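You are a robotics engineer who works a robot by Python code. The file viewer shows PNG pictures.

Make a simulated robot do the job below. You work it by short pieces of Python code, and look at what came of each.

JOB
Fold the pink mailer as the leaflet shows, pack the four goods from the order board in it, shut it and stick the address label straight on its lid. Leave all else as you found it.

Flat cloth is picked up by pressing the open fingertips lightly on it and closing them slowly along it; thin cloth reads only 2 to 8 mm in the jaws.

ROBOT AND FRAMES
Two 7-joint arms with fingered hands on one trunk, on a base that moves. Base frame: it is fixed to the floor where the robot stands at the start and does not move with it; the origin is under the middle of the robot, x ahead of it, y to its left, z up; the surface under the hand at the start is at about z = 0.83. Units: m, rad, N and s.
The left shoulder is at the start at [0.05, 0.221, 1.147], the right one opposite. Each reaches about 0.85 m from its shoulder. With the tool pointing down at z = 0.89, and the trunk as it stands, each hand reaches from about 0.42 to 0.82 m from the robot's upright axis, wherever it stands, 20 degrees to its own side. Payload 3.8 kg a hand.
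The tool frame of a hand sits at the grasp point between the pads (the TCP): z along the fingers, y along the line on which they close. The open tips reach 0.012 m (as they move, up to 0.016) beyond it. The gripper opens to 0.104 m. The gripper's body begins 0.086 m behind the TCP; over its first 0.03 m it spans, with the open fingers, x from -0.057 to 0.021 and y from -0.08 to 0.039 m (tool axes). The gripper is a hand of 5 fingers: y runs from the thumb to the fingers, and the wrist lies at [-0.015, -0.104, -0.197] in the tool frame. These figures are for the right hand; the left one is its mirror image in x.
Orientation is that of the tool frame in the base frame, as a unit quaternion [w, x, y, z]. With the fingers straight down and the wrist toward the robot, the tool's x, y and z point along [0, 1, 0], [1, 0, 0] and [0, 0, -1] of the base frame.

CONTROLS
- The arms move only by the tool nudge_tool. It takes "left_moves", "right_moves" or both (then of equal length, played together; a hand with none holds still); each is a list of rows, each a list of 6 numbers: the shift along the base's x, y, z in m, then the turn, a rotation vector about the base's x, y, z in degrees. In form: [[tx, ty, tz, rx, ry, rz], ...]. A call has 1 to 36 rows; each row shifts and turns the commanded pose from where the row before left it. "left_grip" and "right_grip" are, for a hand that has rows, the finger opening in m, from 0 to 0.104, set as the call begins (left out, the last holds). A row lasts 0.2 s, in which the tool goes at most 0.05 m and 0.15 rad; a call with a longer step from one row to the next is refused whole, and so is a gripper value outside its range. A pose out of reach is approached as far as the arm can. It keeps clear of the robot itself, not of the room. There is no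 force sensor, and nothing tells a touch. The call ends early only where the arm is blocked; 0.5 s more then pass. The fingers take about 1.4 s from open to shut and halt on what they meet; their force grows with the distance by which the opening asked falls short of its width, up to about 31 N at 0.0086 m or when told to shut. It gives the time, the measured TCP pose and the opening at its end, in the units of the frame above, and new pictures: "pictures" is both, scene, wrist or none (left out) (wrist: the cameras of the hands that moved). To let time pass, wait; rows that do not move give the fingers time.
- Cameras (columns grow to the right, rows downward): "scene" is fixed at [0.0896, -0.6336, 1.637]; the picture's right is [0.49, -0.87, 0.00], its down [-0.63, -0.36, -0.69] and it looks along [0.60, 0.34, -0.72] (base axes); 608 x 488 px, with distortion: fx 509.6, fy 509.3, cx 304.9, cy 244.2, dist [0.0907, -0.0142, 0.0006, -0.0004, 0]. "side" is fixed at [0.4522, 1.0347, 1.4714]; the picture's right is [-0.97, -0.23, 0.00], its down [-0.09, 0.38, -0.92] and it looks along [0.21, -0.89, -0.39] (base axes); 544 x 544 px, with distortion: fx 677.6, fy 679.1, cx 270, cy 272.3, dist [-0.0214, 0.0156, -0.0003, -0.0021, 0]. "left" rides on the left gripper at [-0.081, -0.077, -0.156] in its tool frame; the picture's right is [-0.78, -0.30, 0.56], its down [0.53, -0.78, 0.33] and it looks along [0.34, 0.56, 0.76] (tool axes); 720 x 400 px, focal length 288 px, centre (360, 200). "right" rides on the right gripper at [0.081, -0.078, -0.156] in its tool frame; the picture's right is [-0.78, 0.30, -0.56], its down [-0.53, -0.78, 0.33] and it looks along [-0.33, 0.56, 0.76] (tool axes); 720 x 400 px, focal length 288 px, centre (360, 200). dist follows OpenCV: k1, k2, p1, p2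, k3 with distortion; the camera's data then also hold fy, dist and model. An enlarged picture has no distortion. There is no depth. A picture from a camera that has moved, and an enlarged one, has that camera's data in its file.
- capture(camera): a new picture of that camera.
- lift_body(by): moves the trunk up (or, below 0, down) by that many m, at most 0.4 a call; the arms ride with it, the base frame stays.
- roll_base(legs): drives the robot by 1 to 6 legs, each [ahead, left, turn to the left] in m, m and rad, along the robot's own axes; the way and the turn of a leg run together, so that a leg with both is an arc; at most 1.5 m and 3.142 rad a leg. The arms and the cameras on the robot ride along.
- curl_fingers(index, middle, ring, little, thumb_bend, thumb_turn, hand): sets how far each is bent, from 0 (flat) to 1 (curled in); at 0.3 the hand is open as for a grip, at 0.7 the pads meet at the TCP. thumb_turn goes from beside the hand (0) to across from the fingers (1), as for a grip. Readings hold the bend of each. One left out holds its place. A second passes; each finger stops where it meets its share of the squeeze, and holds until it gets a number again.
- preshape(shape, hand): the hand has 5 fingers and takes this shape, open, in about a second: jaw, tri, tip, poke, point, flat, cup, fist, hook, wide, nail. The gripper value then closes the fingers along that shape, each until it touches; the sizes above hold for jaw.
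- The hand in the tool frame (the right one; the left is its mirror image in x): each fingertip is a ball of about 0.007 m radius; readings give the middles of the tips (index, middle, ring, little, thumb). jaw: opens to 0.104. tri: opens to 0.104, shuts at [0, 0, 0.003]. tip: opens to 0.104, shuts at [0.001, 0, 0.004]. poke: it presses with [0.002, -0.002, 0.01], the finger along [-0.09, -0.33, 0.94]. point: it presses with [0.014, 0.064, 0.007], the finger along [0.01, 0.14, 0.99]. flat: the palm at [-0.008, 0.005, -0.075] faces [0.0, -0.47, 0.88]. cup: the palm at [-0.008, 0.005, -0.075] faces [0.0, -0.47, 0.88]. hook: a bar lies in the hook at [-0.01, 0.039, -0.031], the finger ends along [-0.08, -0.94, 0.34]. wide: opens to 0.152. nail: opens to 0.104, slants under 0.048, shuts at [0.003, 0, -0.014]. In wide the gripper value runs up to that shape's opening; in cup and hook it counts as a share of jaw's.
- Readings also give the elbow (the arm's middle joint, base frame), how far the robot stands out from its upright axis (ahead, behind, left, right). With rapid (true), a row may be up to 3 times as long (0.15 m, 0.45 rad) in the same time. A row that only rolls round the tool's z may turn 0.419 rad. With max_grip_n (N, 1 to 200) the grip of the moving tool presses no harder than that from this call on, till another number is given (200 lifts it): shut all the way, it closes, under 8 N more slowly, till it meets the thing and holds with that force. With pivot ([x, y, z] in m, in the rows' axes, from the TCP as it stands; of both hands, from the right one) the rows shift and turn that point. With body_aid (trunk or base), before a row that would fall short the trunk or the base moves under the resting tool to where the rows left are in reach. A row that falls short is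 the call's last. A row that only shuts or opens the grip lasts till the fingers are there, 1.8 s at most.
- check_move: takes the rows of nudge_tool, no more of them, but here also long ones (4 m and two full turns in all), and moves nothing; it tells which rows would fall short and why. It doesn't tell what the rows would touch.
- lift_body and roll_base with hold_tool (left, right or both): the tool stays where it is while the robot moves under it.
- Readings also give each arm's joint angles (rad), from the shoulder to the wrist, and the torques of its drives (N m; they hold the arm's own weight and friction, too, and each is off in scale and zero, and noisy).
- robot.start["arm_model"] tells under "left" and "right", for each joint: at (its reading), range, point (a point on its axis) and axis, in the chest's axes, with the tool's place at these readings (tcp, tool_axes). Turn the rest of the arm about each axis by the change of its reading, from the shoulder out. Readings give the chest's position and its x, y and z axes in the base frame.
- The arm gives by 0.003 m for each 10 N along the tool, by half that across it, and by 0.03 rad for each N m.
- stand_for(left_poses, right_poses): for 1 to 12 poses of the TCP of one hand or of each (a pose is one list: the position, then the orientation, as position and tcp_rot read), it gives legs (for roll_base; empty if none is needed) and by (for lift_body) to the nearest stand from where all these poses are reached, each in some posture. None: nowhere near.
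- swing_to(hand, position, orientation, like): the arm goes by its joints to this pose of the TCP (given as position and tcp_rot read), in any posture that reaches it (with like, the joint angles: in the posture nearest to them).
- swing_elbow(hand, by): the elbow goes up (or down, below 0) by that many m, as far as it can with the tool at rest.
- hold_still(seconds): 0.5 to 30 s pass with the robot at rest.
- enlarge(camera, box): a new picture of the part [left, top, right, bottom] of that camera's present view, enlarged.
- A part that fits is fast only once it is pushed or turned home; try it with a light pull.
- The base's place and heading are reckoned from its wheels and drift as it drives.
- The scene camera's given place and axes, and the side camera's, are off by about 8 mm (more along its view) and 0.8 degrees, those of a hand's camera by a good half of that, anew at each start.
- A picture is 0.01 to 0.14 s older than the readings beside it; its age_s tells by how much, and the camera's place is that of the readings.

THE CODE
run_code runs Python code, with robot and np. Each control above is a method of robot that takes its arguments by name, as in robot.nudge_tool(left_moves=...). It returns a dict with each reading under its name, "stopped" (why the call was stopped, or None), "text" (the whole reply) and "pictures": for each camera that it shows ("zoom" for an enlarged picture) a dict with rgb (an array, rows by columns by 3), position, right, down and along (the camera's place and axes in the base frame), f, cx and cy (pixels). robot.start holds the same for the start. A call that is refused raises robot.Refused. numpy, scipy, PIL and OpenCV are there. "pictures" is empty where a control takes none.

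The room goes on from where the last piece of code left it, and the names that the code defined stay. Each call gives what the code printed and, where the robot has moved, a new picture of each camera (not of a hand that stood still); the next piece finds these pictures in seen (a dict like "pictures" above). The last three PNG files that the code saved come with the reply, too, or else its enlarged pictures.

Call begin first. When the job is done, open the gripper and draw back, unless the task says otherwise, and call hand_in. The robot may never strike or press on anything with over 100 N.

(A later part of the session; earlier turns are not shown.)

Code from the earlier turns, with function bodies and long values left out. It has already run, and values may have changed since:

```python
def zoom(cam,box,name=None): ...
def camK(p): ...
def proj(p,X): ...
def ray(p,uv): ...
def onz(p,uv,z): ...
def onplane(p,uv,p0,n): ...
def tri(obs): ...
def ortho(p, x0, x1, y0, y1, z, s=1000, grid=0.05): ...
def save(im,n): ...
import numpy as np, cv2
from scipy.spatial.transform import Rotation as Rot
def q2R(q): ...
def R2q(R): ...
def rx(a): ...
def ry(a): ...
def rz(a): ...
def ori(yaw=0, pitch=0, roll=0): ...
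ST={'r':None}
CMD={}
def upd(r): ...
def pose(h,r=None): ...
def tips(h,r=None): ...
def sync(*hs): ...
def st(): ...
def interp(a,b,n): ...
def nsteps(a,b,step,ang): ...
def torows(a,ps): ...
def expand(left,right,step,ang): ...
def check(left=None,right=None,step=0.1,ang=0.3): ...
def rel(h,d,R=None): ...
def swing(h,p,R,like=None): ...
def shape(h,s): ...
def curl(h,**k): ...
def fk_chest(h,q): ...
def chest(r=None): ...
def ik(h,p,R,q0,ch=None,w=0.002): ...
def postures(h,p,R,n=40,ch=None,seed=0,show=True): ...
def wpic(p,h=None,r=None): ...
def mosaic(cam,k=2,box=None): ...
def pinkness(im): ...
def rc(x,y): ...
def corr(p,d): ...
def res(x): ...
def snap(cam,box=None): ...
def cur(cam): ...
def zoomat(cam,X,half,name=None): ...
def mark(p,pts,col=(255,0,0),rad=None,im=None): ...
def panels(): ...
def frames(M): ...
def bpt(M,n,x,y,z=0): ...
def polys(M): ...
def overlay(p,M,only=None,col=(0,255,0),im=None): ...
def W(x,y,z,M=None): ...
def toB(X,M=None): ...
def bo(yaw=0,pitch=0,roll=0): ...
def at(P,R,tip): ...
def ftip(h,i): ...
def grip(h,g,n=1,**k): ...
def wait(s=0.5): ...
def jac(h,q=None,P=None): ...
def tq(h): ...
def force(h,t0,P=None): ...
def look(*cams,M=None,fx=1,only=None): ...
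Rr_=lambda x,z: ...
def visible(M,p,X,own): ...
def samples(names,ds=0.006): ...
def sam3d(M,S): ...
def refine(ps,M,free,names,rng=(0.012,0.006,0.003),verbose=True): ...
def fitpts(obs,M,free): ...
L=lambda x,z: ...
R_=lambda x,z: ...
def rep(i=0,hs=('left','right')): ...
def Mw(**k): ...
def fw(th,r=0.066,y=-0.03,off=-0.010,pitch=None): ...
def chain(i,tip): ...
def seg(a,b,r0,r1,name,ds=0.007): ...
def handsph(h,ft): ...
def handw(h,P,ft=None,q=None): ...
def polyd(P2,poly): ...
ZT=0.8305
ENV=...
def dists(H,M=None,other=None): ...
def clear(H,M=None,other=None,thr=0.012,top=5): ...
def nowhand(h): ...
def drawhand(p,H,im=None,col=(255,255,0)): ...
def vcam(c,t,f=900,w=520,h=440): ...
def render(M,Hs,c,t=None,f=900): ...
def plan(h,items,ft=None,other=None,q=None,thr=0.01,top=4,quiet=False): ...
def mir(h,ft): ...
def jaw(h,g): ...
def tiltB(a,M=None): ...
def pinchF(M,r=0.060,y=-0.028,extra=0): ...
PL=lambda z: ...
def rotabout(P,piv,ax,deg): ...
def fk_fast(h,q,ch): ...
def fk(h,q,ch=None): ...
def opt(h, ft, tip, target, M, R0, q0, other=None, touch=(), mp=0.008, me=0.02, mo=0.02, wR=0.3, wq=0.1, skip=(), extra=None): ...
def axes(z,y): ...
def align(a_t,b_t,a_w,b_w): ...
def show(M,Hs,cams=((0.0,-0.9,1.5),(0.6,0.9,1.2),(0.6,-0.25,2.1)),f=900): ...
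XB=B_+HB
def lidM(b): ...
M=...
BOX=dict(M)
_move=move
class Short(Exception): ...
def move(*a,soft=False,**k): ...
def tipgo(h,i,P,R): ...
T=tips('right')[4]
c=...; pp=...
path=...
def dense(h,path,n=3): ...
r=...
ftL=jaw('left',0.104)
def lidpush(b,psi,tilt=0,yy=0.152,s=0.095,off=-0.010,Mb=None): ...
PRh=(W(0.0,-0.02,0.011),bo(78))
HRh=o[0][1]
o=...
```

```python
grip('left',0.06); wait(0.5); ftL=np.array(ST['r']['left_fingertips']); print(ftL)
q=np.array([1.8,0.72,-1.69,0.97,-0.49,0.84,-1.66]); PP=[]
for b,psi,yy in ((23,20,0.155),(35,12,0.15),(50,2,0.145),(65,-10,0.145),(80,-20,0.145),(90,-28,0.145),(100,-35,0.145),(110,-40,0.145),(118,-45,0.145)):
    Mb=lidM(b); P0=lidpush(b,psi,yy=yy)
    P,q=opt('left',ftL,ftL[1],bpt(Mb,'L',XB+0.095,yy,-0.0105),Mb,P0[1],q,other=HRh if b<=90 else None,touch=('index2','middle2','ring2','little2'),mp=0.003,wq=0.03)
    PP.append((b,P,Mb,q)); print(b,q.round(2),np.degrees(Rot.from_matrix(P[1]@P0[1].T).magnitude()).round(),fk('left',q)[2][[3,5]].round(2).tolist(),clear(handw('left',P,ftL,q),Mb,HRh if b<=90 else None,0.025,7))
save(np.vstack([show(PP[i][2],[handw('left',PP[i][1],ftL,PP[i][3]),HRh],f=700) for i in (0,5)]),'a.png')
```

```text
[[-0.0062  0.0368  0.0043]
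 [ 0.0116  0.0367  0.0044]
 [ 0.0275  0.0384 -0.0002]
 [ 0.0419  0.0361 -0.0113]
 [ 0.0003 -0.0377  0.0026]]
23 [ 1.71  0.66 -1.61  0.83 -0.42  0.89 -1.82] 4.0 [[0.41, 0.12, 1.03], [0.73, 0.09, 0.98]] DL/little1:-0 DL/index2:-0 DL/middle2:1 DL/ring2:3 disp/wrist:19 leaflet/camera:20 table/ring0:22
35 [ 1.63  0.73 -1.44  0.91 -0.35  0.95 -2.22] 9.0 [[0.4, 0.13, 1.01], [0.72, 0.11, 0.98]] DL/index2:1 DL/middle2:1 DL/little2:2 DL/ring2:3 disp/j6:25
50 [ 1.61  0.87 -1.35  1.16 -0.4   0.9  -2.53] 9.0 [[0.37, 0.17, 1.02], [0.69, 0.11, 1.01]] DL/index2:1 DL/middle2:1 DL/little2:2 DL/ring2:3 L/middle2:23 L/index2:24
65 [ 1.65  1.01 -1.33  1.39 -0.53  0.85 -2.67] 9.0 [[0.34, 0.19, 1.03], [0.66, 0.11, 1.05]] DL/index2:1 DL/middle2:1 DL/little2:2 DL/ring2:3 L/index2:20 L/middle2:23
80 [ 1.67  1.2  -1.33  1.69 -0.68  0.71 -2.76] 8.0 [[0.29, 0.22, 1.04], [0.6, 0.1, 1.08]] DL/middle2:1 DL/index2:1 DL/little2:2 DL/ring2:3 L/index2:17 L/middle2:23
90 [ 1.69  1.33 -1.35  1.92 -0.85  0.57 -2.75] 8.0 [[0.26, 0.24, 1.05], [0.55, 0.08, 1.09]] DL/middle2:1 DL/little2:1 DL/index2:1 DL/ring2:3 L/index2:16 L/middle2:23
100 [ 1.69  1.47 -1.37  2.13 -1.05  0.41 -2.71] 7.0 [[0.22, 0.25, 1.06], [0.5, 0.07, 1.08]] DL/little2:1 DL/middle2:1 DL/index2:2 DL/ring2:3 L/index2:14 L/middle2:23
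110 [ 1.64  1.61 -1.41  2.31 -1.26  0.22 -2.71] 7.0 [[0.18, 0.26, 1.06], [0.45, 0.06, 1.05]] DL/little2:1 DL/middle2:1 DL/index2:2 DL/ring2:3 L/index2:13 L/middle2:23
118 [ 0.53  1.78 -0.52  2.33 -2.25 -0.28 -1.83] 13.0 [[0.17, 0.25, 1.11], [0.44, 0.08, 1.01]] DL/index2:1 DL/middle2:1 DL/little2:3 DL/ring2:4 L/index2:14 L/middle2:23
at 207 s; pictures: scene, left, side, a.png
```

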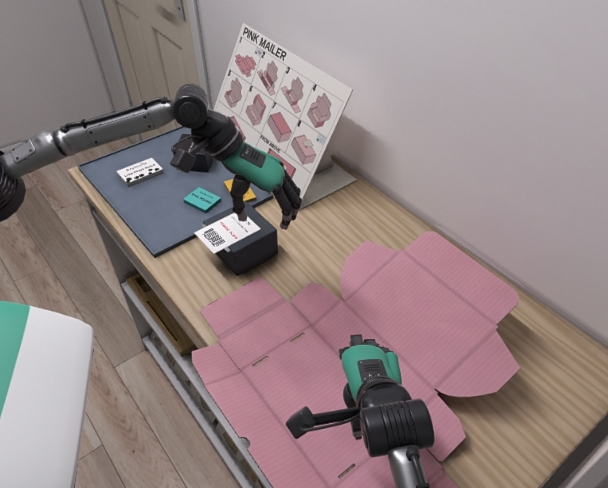

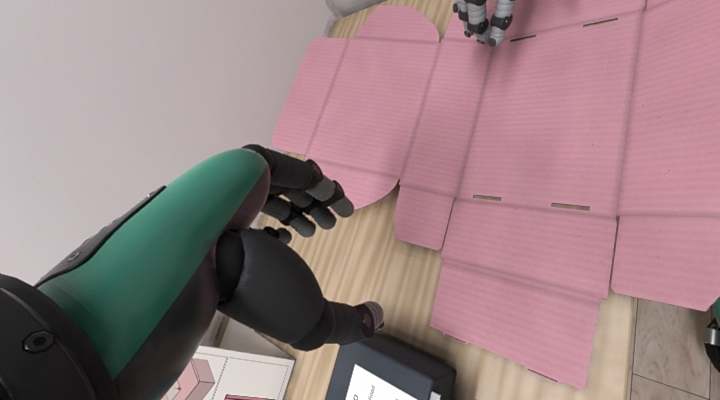

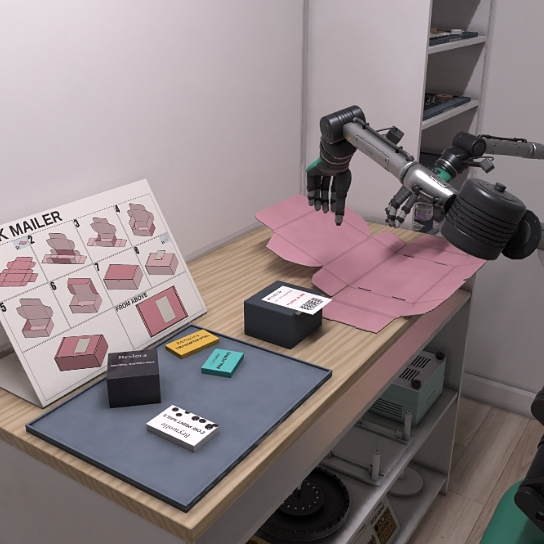

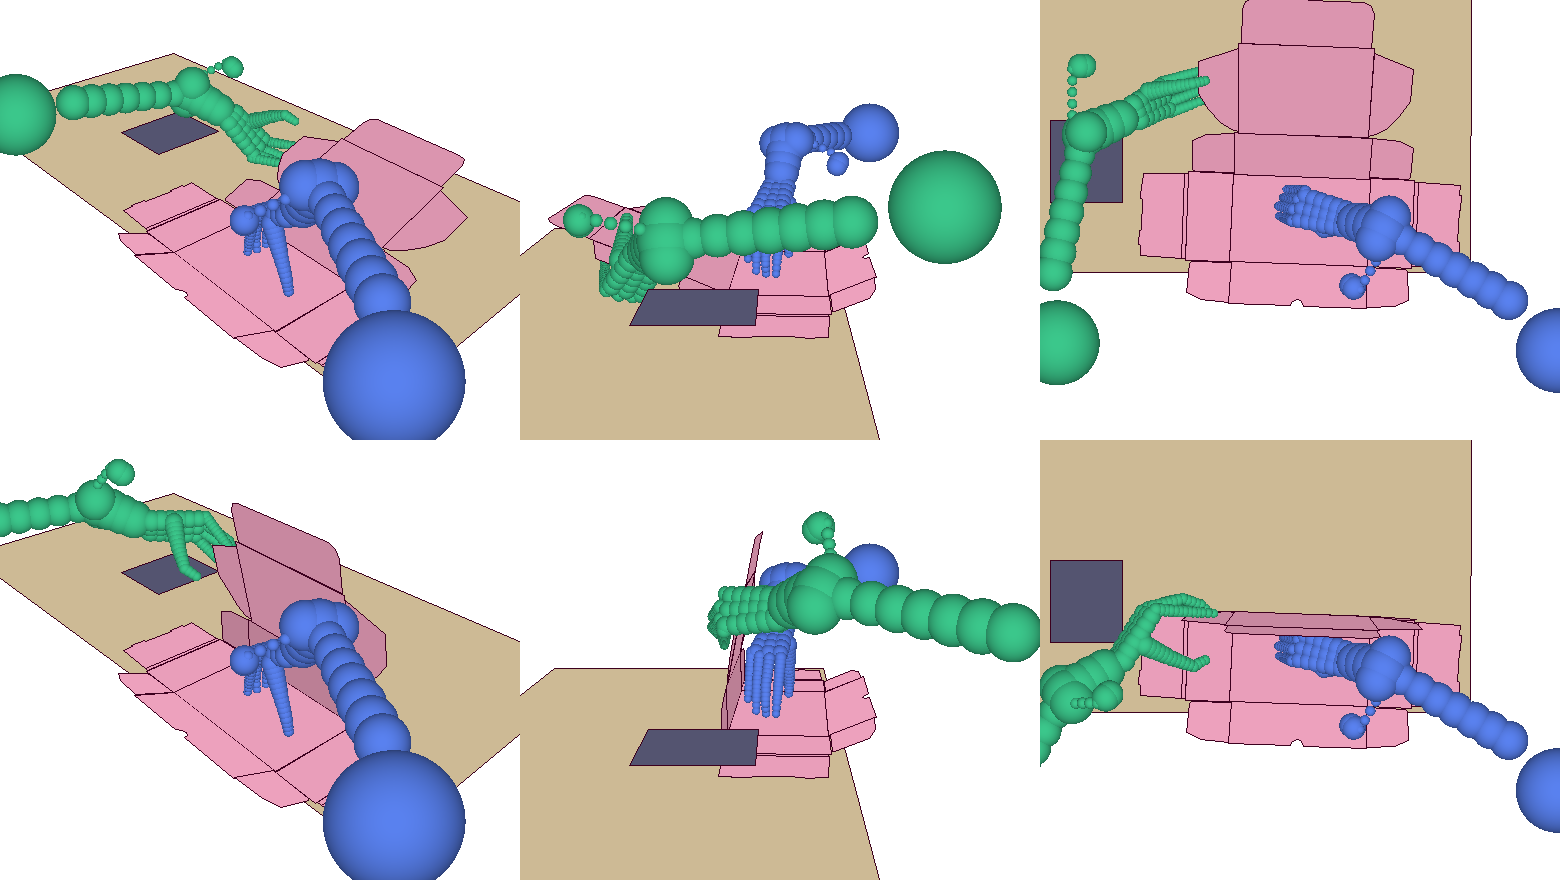

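```python
PR=lambda z:(W(0.0,-0.02,z),bo(78))
move(right=[PR(0.06),PR(0.02)]); wait(); t0={h:tq(h) for h in ('left','right')}
move(right=PR(0.004),step=0.005); rep(0,['right'])
move(left=((0.60,0.02,1.10),ori(-50,20)))
Pst=PP[0][1]; Ppre=(Pst[0]-Pst[1][:,2]*0.045+np.array([0,0,-0.004]),Pst[1]); Phi=(Ppre[0]+np.array([-0.10,0.0,0.16]),Pst[1])
qh,e=ik('left',*Phi,PP[0][3]); print(qh,e)
swing('left',*Phi,like=qh); st()
plan('left',[(i,P,BOX) for i,P in enumerate(dense('left',[(Ppre[0]+np.array([0,0,0.08]),Ppre[1]),Ppre,Pst],2))],thr=0.03,top=6)
def drawbox(p,lo,hi,im=None,col=(255,255,0)):
    im=p['rgb'].copy() if im is None else im
    c=np.array([[x,y,z] for x in (lo[0],hi[0]) for y in (lo[1],hi[1]) for z in (max(lo[2],ZT),hi[2])])
    for i in range(8):
        for j in (1,2,4):
            if not i&j:
                uv=proj(p,np.linspace(c[i],c[i+j],8))
                if np.abs(uv).max()<9000: cv2.polylines(im,[np.round(uv).astype(np.int32)],False,col,1)
    return im
o=[]
for cam,half in (('scene',100),('side',110)):
    z=zoomat(cam,(0.78,0.12,0.9),half); im=None
    for k in ('disp','label','leaflet'): im=drawbox(z,*ENV[k],im)
    o.append(im[:486])
save(np.hstack(o),'a.png')
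```

```text
right err [-0.9  0.1  6. ] tip [ 5.7 38.9  8.8] F [ -0.1   3.7 -11.6]
[ 2.0116  1.1482 -1.6187  1.4928 -0.6295  0.8938 -1.4015] 4.545086231222547e-05
left p [ 0.7261 -0.0547  1.0723] err [-0.1  1.9 -0.6] [-0.  -0.1 -0.2] gap 0.0608 q [1.965, 1.145, -1.569, 1.482, -0.648, 0.906, -1.403] elb [0.31 0.22 1.08]
right p [ 0.5952 -0.2743  0.8429] err [0.8 1.  5.9] [ 1.4 -1.1 -0.1] gap 0.0961 q [1.669, 0.735, -1.459, 1.798, 1.66, -0.956, -0.332] elb [ 0.4  -0.65  1.03]
t 217.3 chest [ 0.119 -0.259  1.068] base [-0.014, -0.268, -0.35]
0 e0 j3:1.01 elb [0.35 0.19 1.07] 
1 e0 j4:0.82 elb [0.39 0.14 1.05] leaflet/camera:20
2 e0 j4:0.80 elb [0.39 0.14 1.03] disp/palm:11 DL/ring2:16 DL/middle2:19 leaflet/camera:20 DL/little2:21 DL/index2:23
3 e0 j4:0.75 elb [0.4  0.13 1.02] disp/palm:-10 disp/wrist:7 table/ring0:10 DL/middle2:11 DL/ring2:13 disp/j6:13
4 e0 j4:0.76 elb [0.4  0.12 1.02] DL/index2:2 DL/middle2:3 DL/little2:5 DL/ring2:5 disp/palm:7 disp/wrist:13
5 e0 j4:0.77 elb [0.41 0.11 1.02] DL/index2:-2 DL/little1:-2 DL/middle2:-1 DL/ring2:2 disp/wrist:19 leaflet/camera:20
at 220 s; pictures: scene, right, left, side, a.png
```

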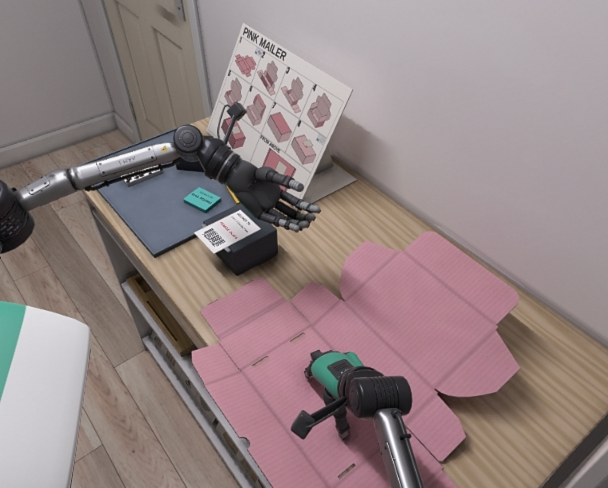

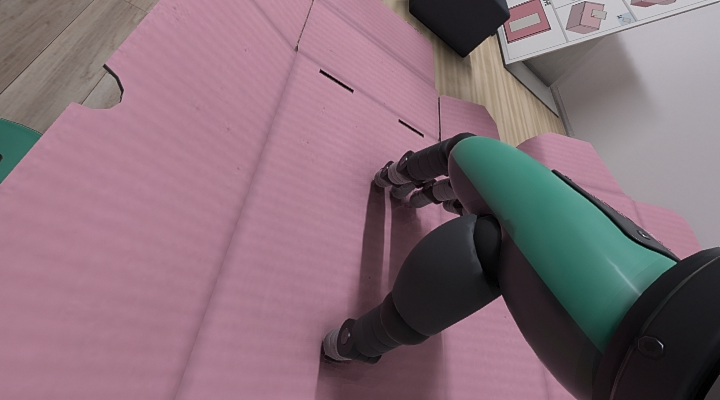

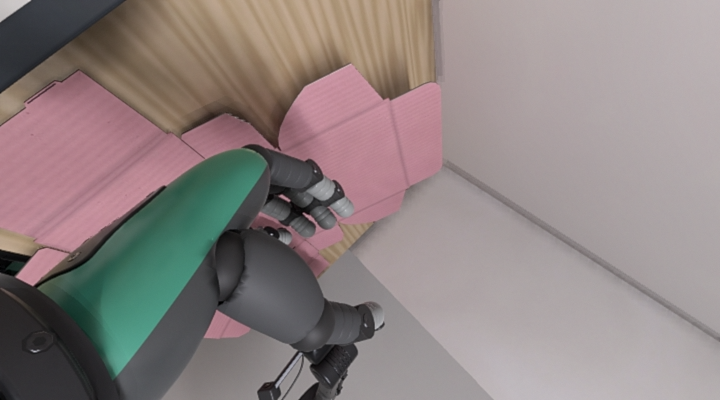

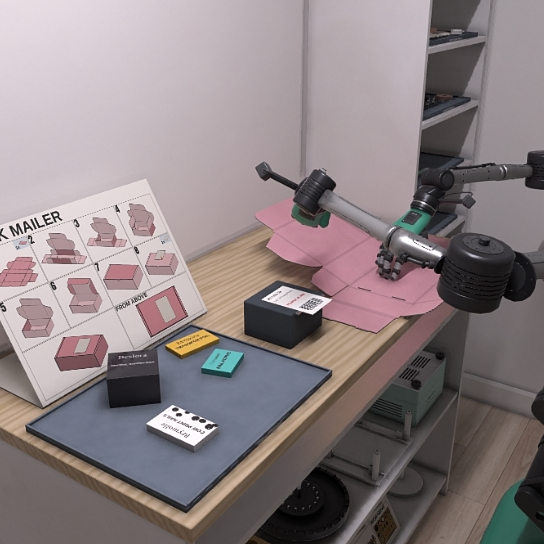

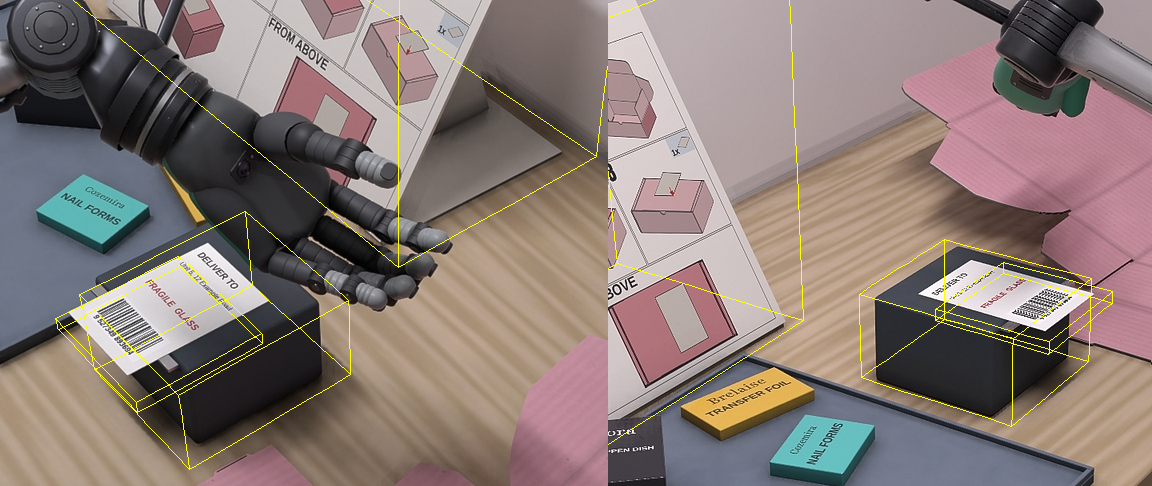

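```python
zc=zoomat('scene',(0.78,0.12,0.9),100); zs=zoomat('side',(0.78,0.12,0.9),110)
print(onz(zc,(322,362),ZT),onz(zc,(198,442),ZT),onplane(zc,(320,303),(0,0.051,0),(0,1,0)))
print(onz(zs,(268,374),ZT),onz(zs,(386,417),ZT),onplane(zs,(268,300),(0,0.168,0),(0,1,0)),onz(zs,(175,324),ZT))
ENV['disp']=((0.638,0.050,0.8),(0.752,0.17,0.899)); ENV['label']=((0.605,0.07,0.893),(0.7,0.155,0.901)); ENV['leaflet']=((0.88,0.13,0.8),(1.08,0.62,0.90)); ENV['leaflet2']=((0.905,0.13,0.9),(1.08,0.62,0.97)); ENV['leaflet3']=((0.93,0.13,0.97),(1.08,0.62,1.15))
HRh=nowhand('right')
Mb=dict(BOX); q=PP[0][3]; AP=[]
for yy,off in ((0.155,-0.013),(0.178,-0.016),(0.203,-0.016),(0.205,0.02),(0.205,0.06)):
    P,q=opt('left',ftL,ftL[1],bpt(Mb,'L',XB+0.100,yy,off),Mb,PP[0][1][1],q,other=HRh,touch=(),mp=0.003,me=0.02,wq=0.03); AP.append(P)
    print(yy,q.round(2),np.degrees(Rot.from_matrix(P[1]@PP[0][1][1].T).magnitude()).round(),clear(handw('left',P,ftL,q),Mb,HRh,0.025,8))
AP=AP[::-1]
r=check(left=AP+[x[1] for x in PP[1:6]],step=0.05,ang=0.2)
```

```text
[0.7567 0.0709 0.8305] [0.6433 0.0643 0.8305] [0.7432 0.051  0.9129]
[0.7579 0.1591 0.8305] [0.6428 0.1661 0.8305] [0.7498 0.168  0.9026] [0.8751 0.1298 0.8305]
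0.155 [ 1.68  0.6  -1.58  0.71 -0.39  0.95 -1.87] 2.0 DL/index2:3 DL/little2:3 DL/middle2:3 DL/ring2:6 table/ring0:19 disp/wrist:21 table/middle0:23 disp/j6:23
0.178 [ 1.68  0.6  -1.59  0.65 -0.4   1.   -1.88] 0.0 DL/index2:6 DL/middle2:6 DL/little2:8 DL/ring2:9 table/ring0:17 disp/palm:21 table/middle0:21 disp/wrist:22
0.203 [ 1.71  0.52 -1.61  0.45 -0.43  1.14 -1.91] 3.0 DL/middle2:16 DL/ring2:17 disp/palm:20 table/ring0:20 DL/index2:20 DL/little2:21 table/middle0:23
0.205 [ 1.74  0.67 -1.6   0.7  -0.42  1.06 -1.85] 1.0 DL/ring2:19 DL/middle2:22 disp/palm:23 DL/little2:25
0.205 [ 1.82  0.78 -1.62  0.88 -0.45  1.02 -1.75] 0.0 
every row is in reach
left fingertips at the last pose, as now bent (base frame): [[0.587, -0.343, 1.021], [0.593, -0.336, 1.006], [0.6, -0.327, 0.994], [0.607, -0.312, 0.987], [0.524, -0.304, 1.008]]
at 226 s; pictures: scene, side, 344_zoom.png, 346_zoom.png
```

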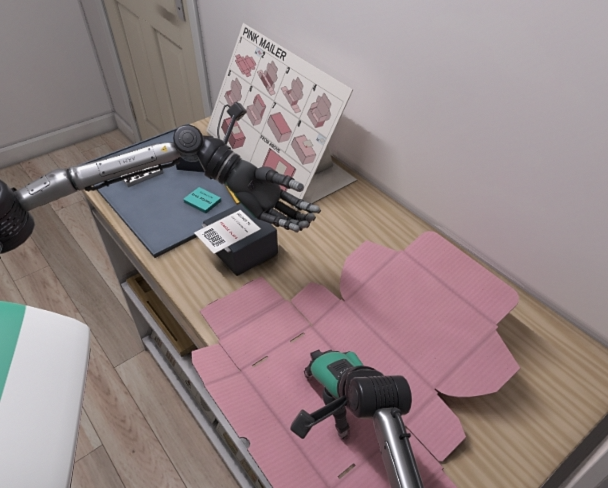

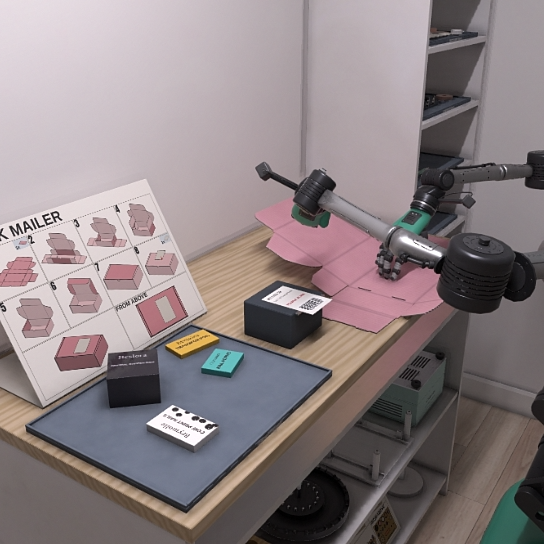

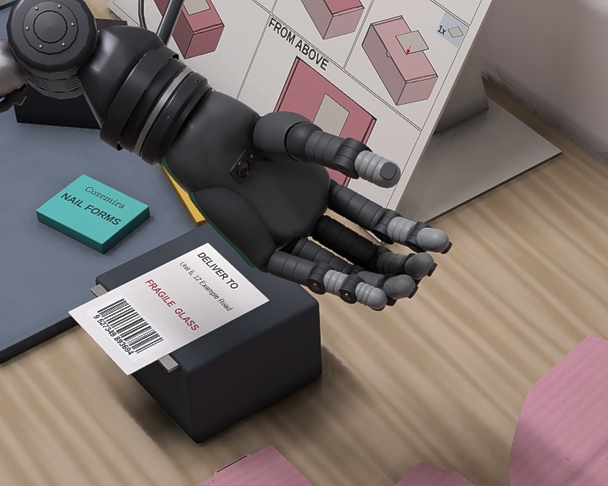

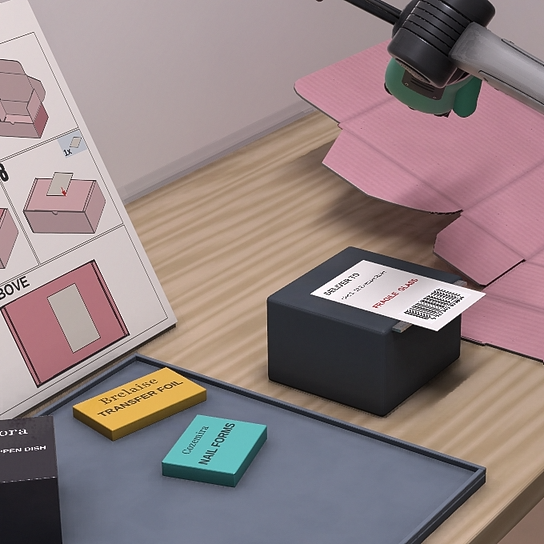

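```python
ENV['disp']=((0.640,0.055,0.8),(0.759,0.168,0.901))
move(left=AP[:2],step=0.025); t0['left']=tq('left')
move(left=AP[2:],step=0.01); rep(1)
move(right=PR(-0.002),step=0.004)
move(left=[x[1] for x in PP[1:3]],step=0.01,ang=0.07); rep(1)
ps,ims=look('left','scene',M=lidM(50)); save(np.hstack([ims[0],ims[1][88:]]),'a.png')
```

```text
left err [1.  0.3 0.1] tip [249.3 155.3  52.6] F [-0.8  0.8  0.4]
right err [1.9 2.  5.4] tip [24.2 38.   6.5] F [ -0.6   2.2 -16. ]
left err [ 0.2  0.4 -0.4] tip [183.7 145.4 137. ] F [-2.3  0.5  2.4]
right err [ 2.   2.  11.4] tip [24.3 38.   6.6] F [  2.4   6.8 -27.2]
at 239 s; pictures: scene, left, side, a.png
```

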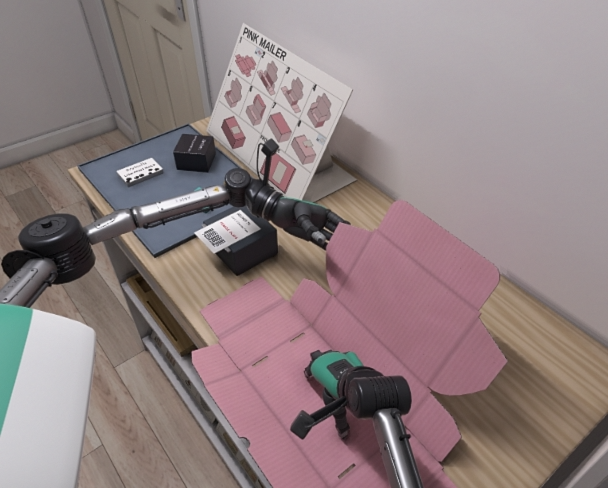

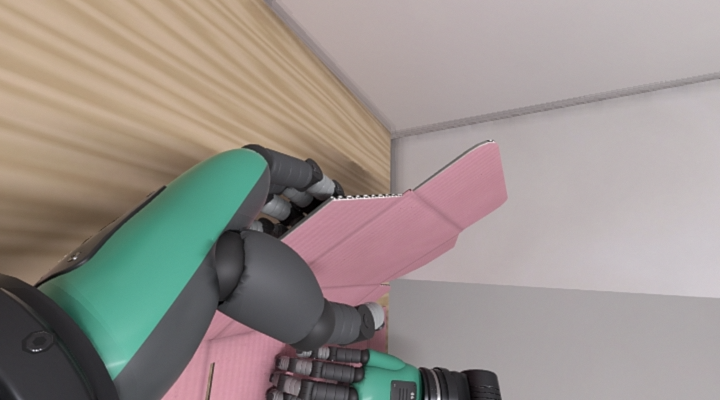

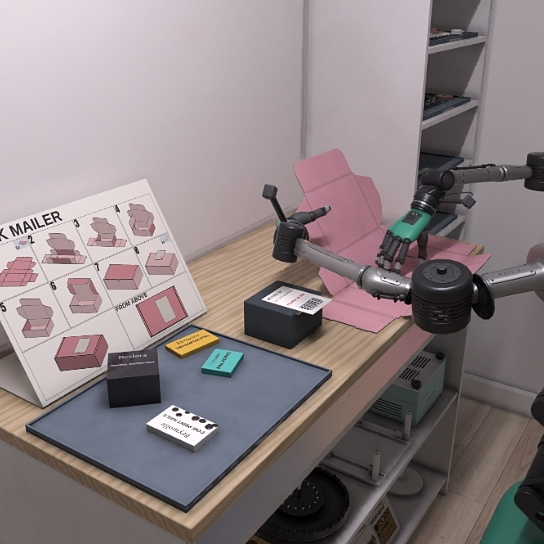

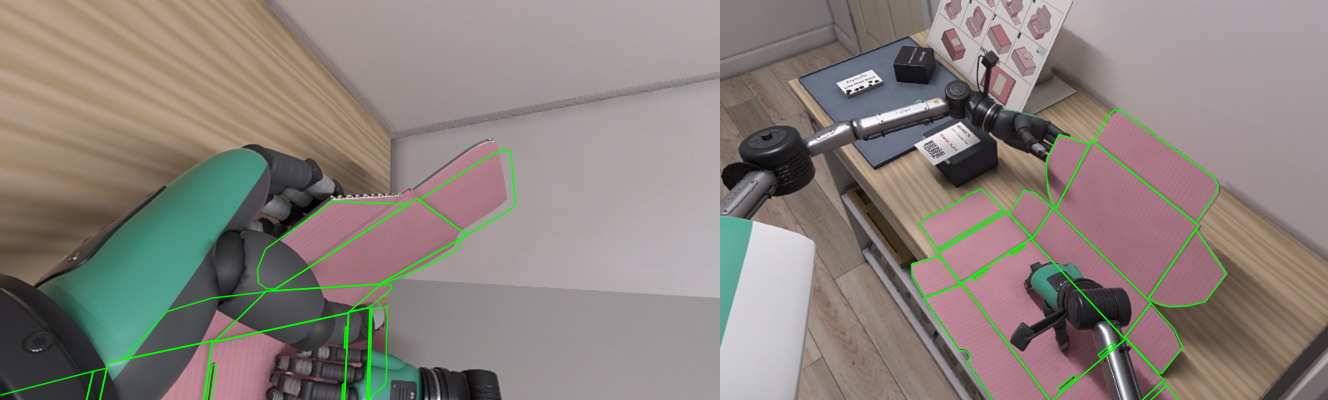

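```python
move(right=PR(0.001),step=0.004)
move(left=[x[1] for x in PP[3:5]],step=0.01,ang=0.07); rep(1)
ps,_=look('left','right','scene','side')
NM=['F','FL','FR','base','SL','SR','L','T','DL','DR','BL','BR','IL','IR']
M=refine(ps,dict(lidM(79),DL=5),['x','y','yaw','B','L','DL'],NM)
save(np.hstack([overlay(ps[2],M)[88:],overlay(ps[3],M)[50:450]]),'a.png')
# candidate hold for the over-bend
for x,lean,yaw in ((-0.045,20,78),(-0.045,25,65),(-0.04,28,70),(-0.05,20,60)):
    P=(W(x,-0.02,0.011),bo(yaw,0,-lean)); H=handw('right',P,q=ik('right',*P,np.array(ST['r']['right_joint angles']))[0])
    print(x,lean,yaw,(toB(P[0]+np.array(ST['r']['right_fingertips'])@P[1].T)*1000).round().tolist())
    for b in (105,112,118): print('  ',b,{k:round(v.min()*1000) for k,v in dists(H,lidM(b)).items() if k in('B','L','T','DR','F','FR')})
```

```text
left err [ 0.1 -1.2  0.1] tip [100.9 144.  171.6] F [0.6 0.8 0.2]
right err [2.2 1.6 8.2] tip [24.3 37.7  6.3] F [  1.7   5.3 -23.2]
{'x': 0.5949, 'y': -0.2552, 'yaw': -2.1, 'B': 80.4, 'L': 8.5, 'DL': 2.8} n 1074 med 1.05
-0.045 20 78 [[-37.0, 39.0, 7.0], [-22.0, 36.0, 10.0], [-6.0, 34.0, 20.0], [0.0, 28.0, 43.0], [-57.0, -76.0, 11.0]]
   105 {'F': 16, 'B': 57, 'L': 52, 'T': 51, 'FR': 44, 'DR': 61}
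   112 {'F': 16, 'B': 49, 'L': 33, 'T': 19, 'FR': 44, 'DR': 38}
   118 {'F': 16, 'B': 41, 'L': 16, 'T': -10, 'FR': 44, 'DR': 23}
-0.045 25 65 [[-24.0, 35.0, 6.0], [-10.0, 29.0, 11.0], [4.0, 24.0, 22.0], [7.0, 18.0, 46.0], [-69.0, -72.0, 11.0]]
   105 {'F': 6, 'B': 50, 'L': 52, 'T': 84, 'FR': 44, 'DR': 100}
   112 {'F': 6, 'B': 42, 'L': 37, 'T': 49, 'FR': 44, 'DR': 77}
   118 {'F': 6, 'B': 34, 'L': 20, 'T': 18, 'FR': 44, 'DR': 60}
-0.04 28 70 [[-24.0, 37.0, 6.0], [-9.0, 32.0, 12.0], [5.0, 28.0, 23.0], [7.0, 23.0, 48.0], [-59.0, -74.0, 11.0]]
   105 {'F': 14, 'B': 50, 'L': 51, 'T': 84, 'FR': 45, 'DR': 97}
   112 {'F': 14, 'B': 41, 'L': 38, 'T': 49, 'FR': 45, 'DR': 73}
   118 {'F': 14, 'B': 34, 'L': 22, 'T': 19, 'FR': 45, 'DR': 56}
-0.05 20 60 [[-25.0, 33.0, 7.0], [-11.0, 26.0, 10.0], [4.0, 19.0, 20.0], [8.0, 12.0, 43.0], [-78.0, -69.0, 11.0]]
   105 {'F': 2, 'B': 50, 'L': 52, 'T': 78, 'FR': 44, 'DR': 96}
   112 {'F': 2, 'B': 42, 'L': 33, 'T': 42, 'FR': 44, 'DR': 74}
   118 {'F': 2, 'B': 35, 'L': 17, 'T': 11, 'FR': 44, 'DR': 57}
at 247 s; pictures: scene, left, side, a.png
```

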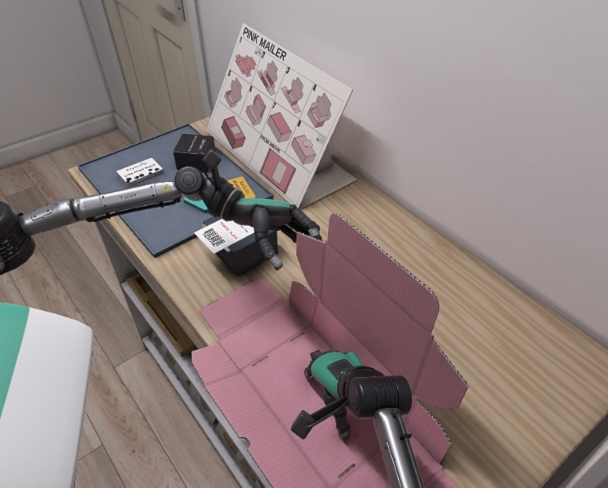

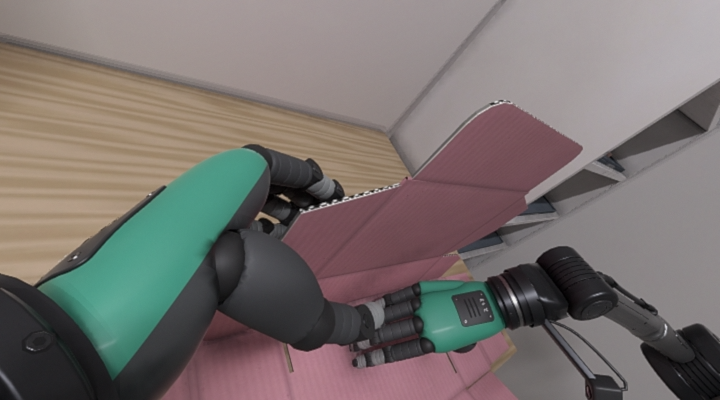

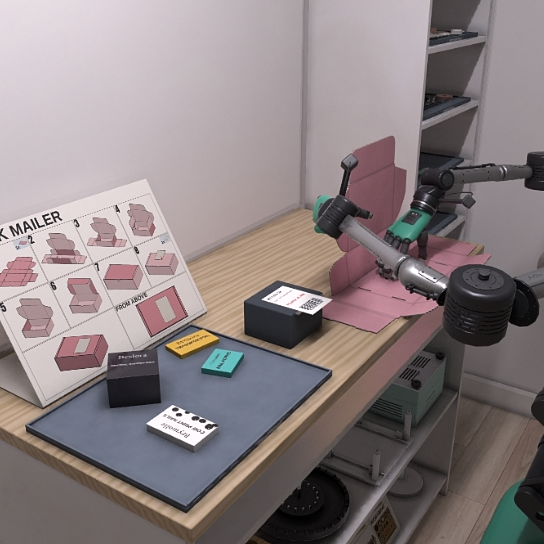

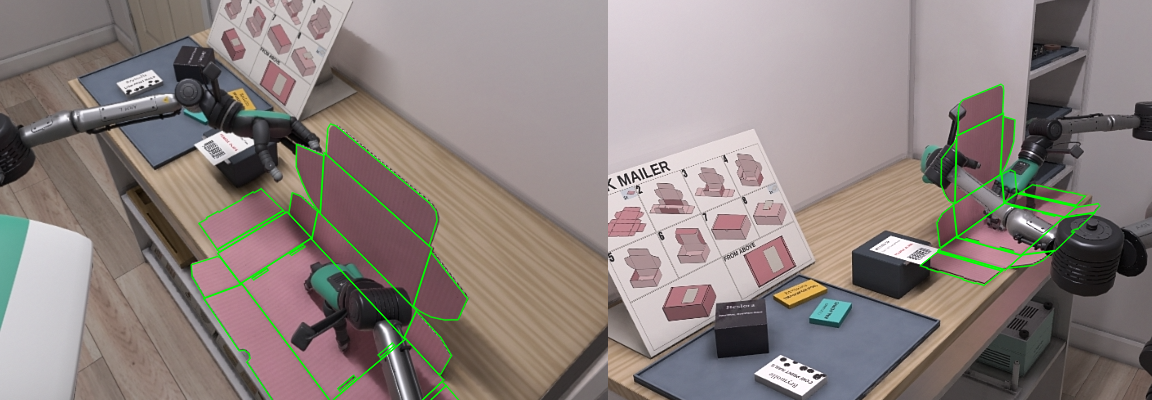

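```python
move(left=[PP[3][1],PP[2][1],interp(PP[2][1],PP[1][1],2)[0]],step=0.015); wait(1)
ps,_=look('left','right','scene','side')
M=refine(ps,dict(BOX,B=55,L=-1),['x','y','yaw','B','L','DL'],NM,rng=(0.025,0.012,0.006,0.003))
save(np.hstack([overlay(ps[2],M)[88:],overlay(ps[3],M)[50:450]]),'a.png')
PR2=lambda z:(W(-0.04,-0.015,z),bo(70,2,-26))
move(right=PR(0.03),step=0.01); move(right=PR2(0.03),step=0.015); wait(); t0['right']=tq('right')
move(right=PR2(0.003),step=0.005); rep(0,['right']); print((toB(tips('right'))*1000).round()); st()
```

```text
{'x': 0.594, 'y': -0.255, 'yaw': -2.2, 'B': 50.3, 'L': 0.4, 'DL': 3.3} n 1001 med 0.91
right err [-0.9  2.1  5.4] tip [-25.7  44.    5.1] F [  2.6   2.1 -12.1]
[[-26.  44.   5.]
 [-11.  39.  11.]
 [  3.  35.  22.]
 [  6.  30.  46.]
 [-58. -72.   7.]]
left p [ 0.7808 -0.1039  0.9791] err [-1.4 -0.6 -1.5] [-0.2  0.1 -0.1] gap 0.0609 q [1.564, 0.805, -1.297, 1.056, -0.463, 0.922, -2.332] elb [0.38 0.15 1.  ]
right p [ 0.5537 -0.2667  0.8414] err [-0.9  2.1  5.4] [-0.  -0.2  0. ] gap 0.1039 q [1.719, 0.792, -1.59, 2.269, 0.813, -1.021, 0.319] elb [ 0.39 -0.67  1.03]
t 261.8 chest [ 0.12  -0.258  1.067] base [-0.014, -0.2679, -0.35]
at 262 s; pictures: scene, right, left, side, a.png
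```

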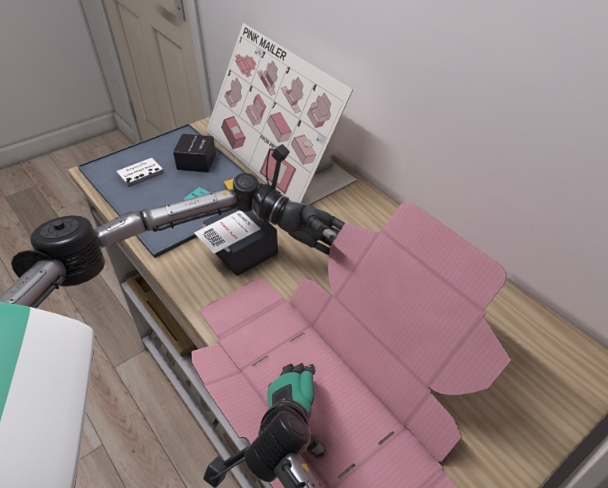

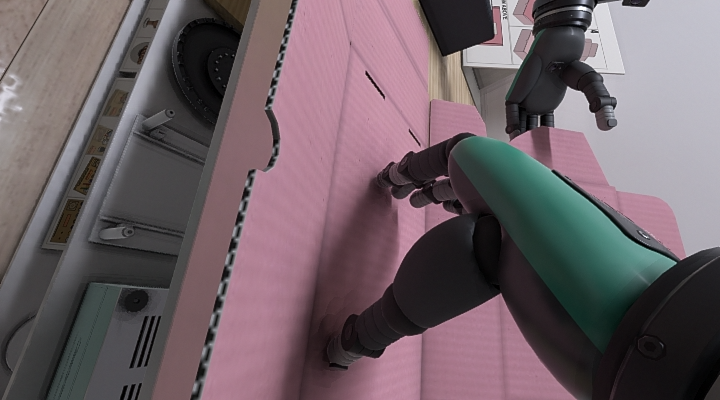

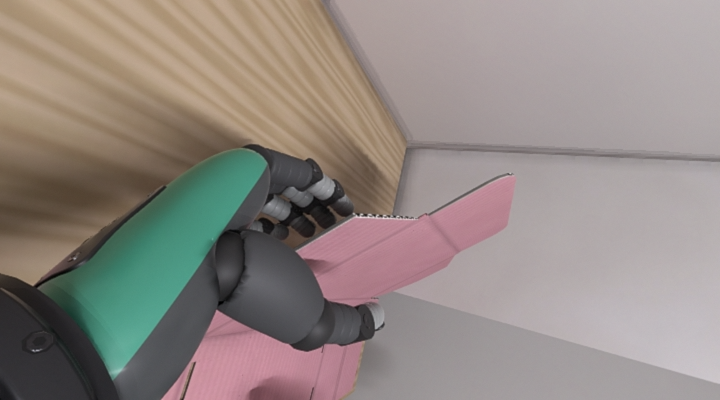

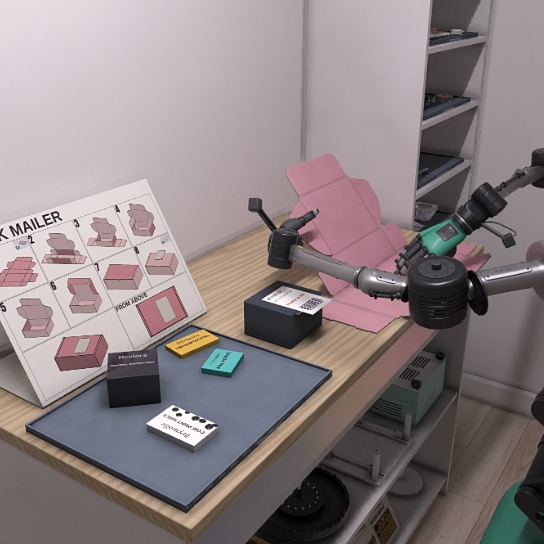

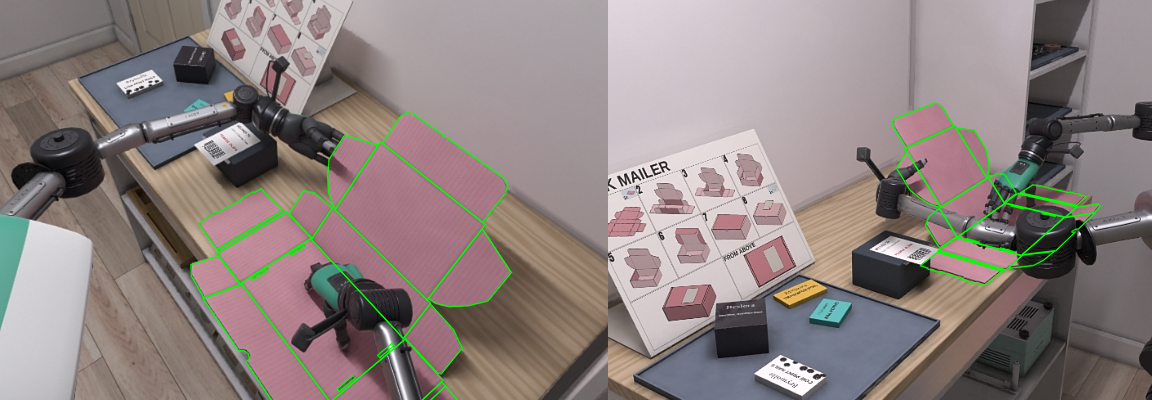

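```python
r=check(left=[x[1] for x in PP[2:]],step=0.05,ang=0.2)
move(right=PR2(-0.001),step=0.004)
move(left=[x[1] for x in PP[2:7]],step=0.012,ang=0.07); rep(0); st()
ps,_=look('left','right','scene','side')
M=refine(ps,dict(BOX,B=99,L=9,DL=3),['x','y','yaw','B','L','DL','ty'] if False else ['x','y','yaw','B','L','DL'],NM)
save(np.hstack([overlay(ps[2],M)[88:],overlay(ps[3],M)[50:450]]),'a.png')
r=check(left=[x[1] for x in PP[7:]],step=0.02,ang=0.1)
```

```text
every row is in reach
left fingertips at the last pose, as now bent (base frame): [[0.505, -0.311, 0.993], [0.517, -0.306, 0.982], [0.53, -0.297, 0.974], [0.542, -0.283, 0.973], [0.457, -0.276, 0.947]]
left err [1.5 0.1 0.7] tip [ 37.2 135.6 183.7] F [ 8.3 -2.  -3.7]
right err [ 1.5  1.1 10.6] tip [-24.4  40.5   6.6] F [  4.3   7.  -24.1]
left p [ 0.604  -0.1103  1.0042] err [1.5 0.1 0.7] [0.1 0.1 0.1] gap 0.0611 q [1.585, 1.468, -1.257, 2.131, -1.084, 0.428, -2.684] elb [0.22 0.25 1.05]
right p [ 0.5561 -0.2677  0.8426] err [ 1.5  1.1 10.6] [ 0.1 -0.7  0.6] gap 0.0992 q [1.719, 0.798, -1.588, 2.269, 0.813, -1.014, 0.309] elb [ 0.38 -0.67  1.03]
t 267.6 chest [ 0.12  -0.258  1.067] base [-0.014, -0.268, -0.35]
{'x': 0.5955, 'y': -0.2551, 'yaw': -2.1, 'B': 102.3, 'L': 5.3, 'DL': 0.3} n 864 med 0.89
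every row is in reach
left fingertips at the last pose, as now bent (base frame): [[0.505, -0.311, 0.993], [0.517, -0.305, 0.982], [0.53, -0.297, 0.974], [0.542, -0.283, 0.973], [0.456, -0.276, 0.947]]
at 268 s; pictures: scene, right, left, side, a.png
```

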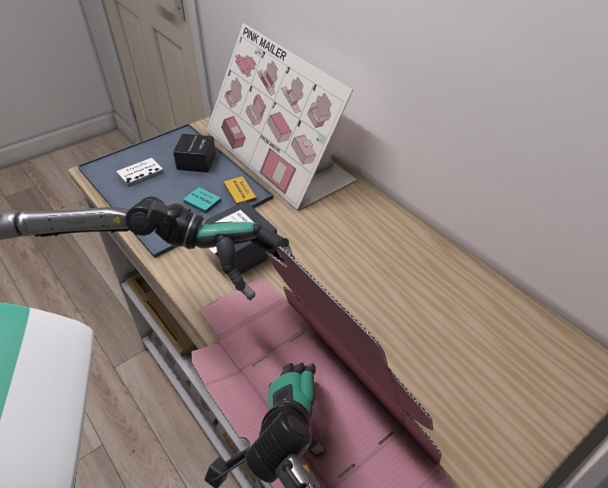

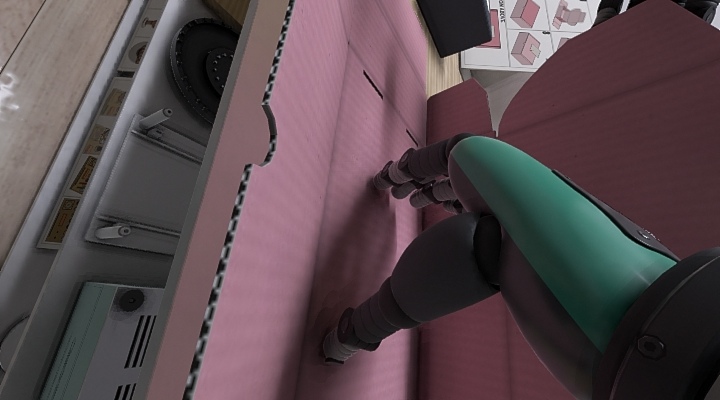

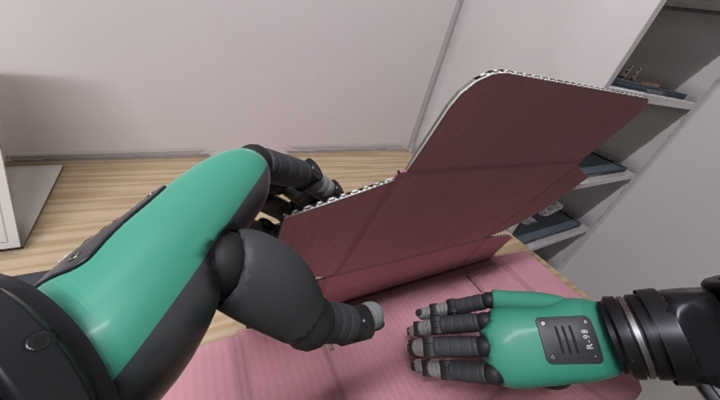

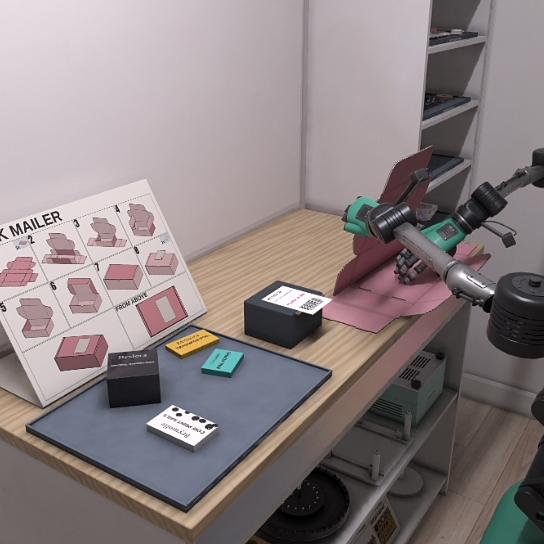

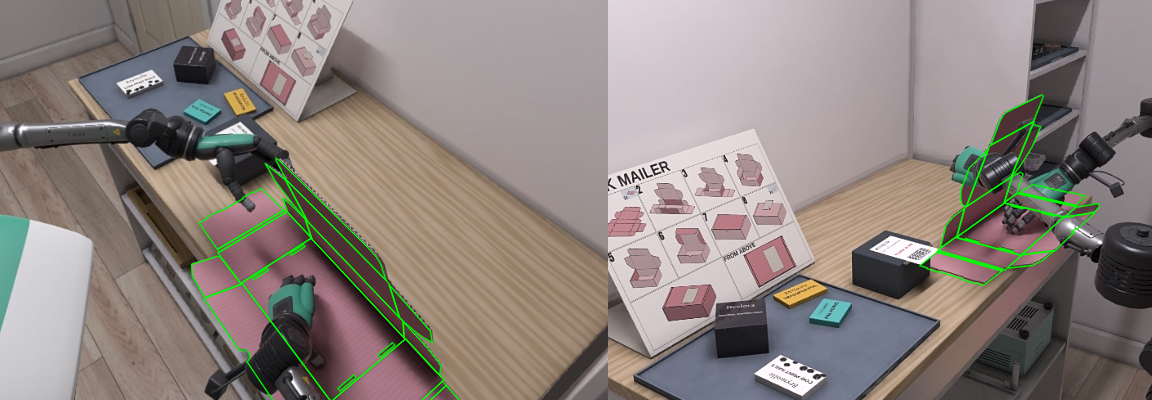

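```python
def lp(b): return at(bpt(lidM(b),'L',XB+0.095,0.145,-0.0105),PP[7][1][1],ftL[1])
move(left=[PP[7][1],lp(113)],step=0.01,ang=0.07); 
ps,_=look('left','right','scene','side')
M1=refine(ps,dict(BOX,B=114,L=7,DL=2),['x','y','yaw','B','L','DL'],NM); wait(3)
move(left=[PP[7][1],PP[6][1],PP[5][1],PP[4][1],interp(PP[4][1],PP[3][1],2)[0]],step=0.015); wait(1)
ps,_=look('left','right','scene','side')
M=refine(ps,dict(BOX,B=85,L=0,DL=2),['x','y','yaw','B','L','DL'],NM,rng=(0.025,0.012,0.006,0.003))
save(np.hstack([overlay(ps[2],M)[88:],overlay(ps[3],M)[50:450]]),'a.png')
wait(15)
ps,_=look('left','right','scene','side')
M=refine(ps,M,['x','y','yaw','B','L','DL'],NM)
```

```text
{'x': 0.5957, 'y': -0.2552, 'yaw': -2.2, 'B': 115.0, 'L': 5.9, 'DL': 1.9} n 839 med 0.96
{'x': 0.5949, 'y': -0.2551, 'yaw': -2.1, 'B': 84.0, 'L': 1.5, 'DL': 0.2} n 1034 med 0.95
{'x': 0.5951, 'y': -0.2549, 'yaw': -2.1, 'B': 84.0, 'L': 1.5, 'DL': 0.3} n 1040 med 0.94
at 299 s; pictures: scene, right, left, side, a.png
```

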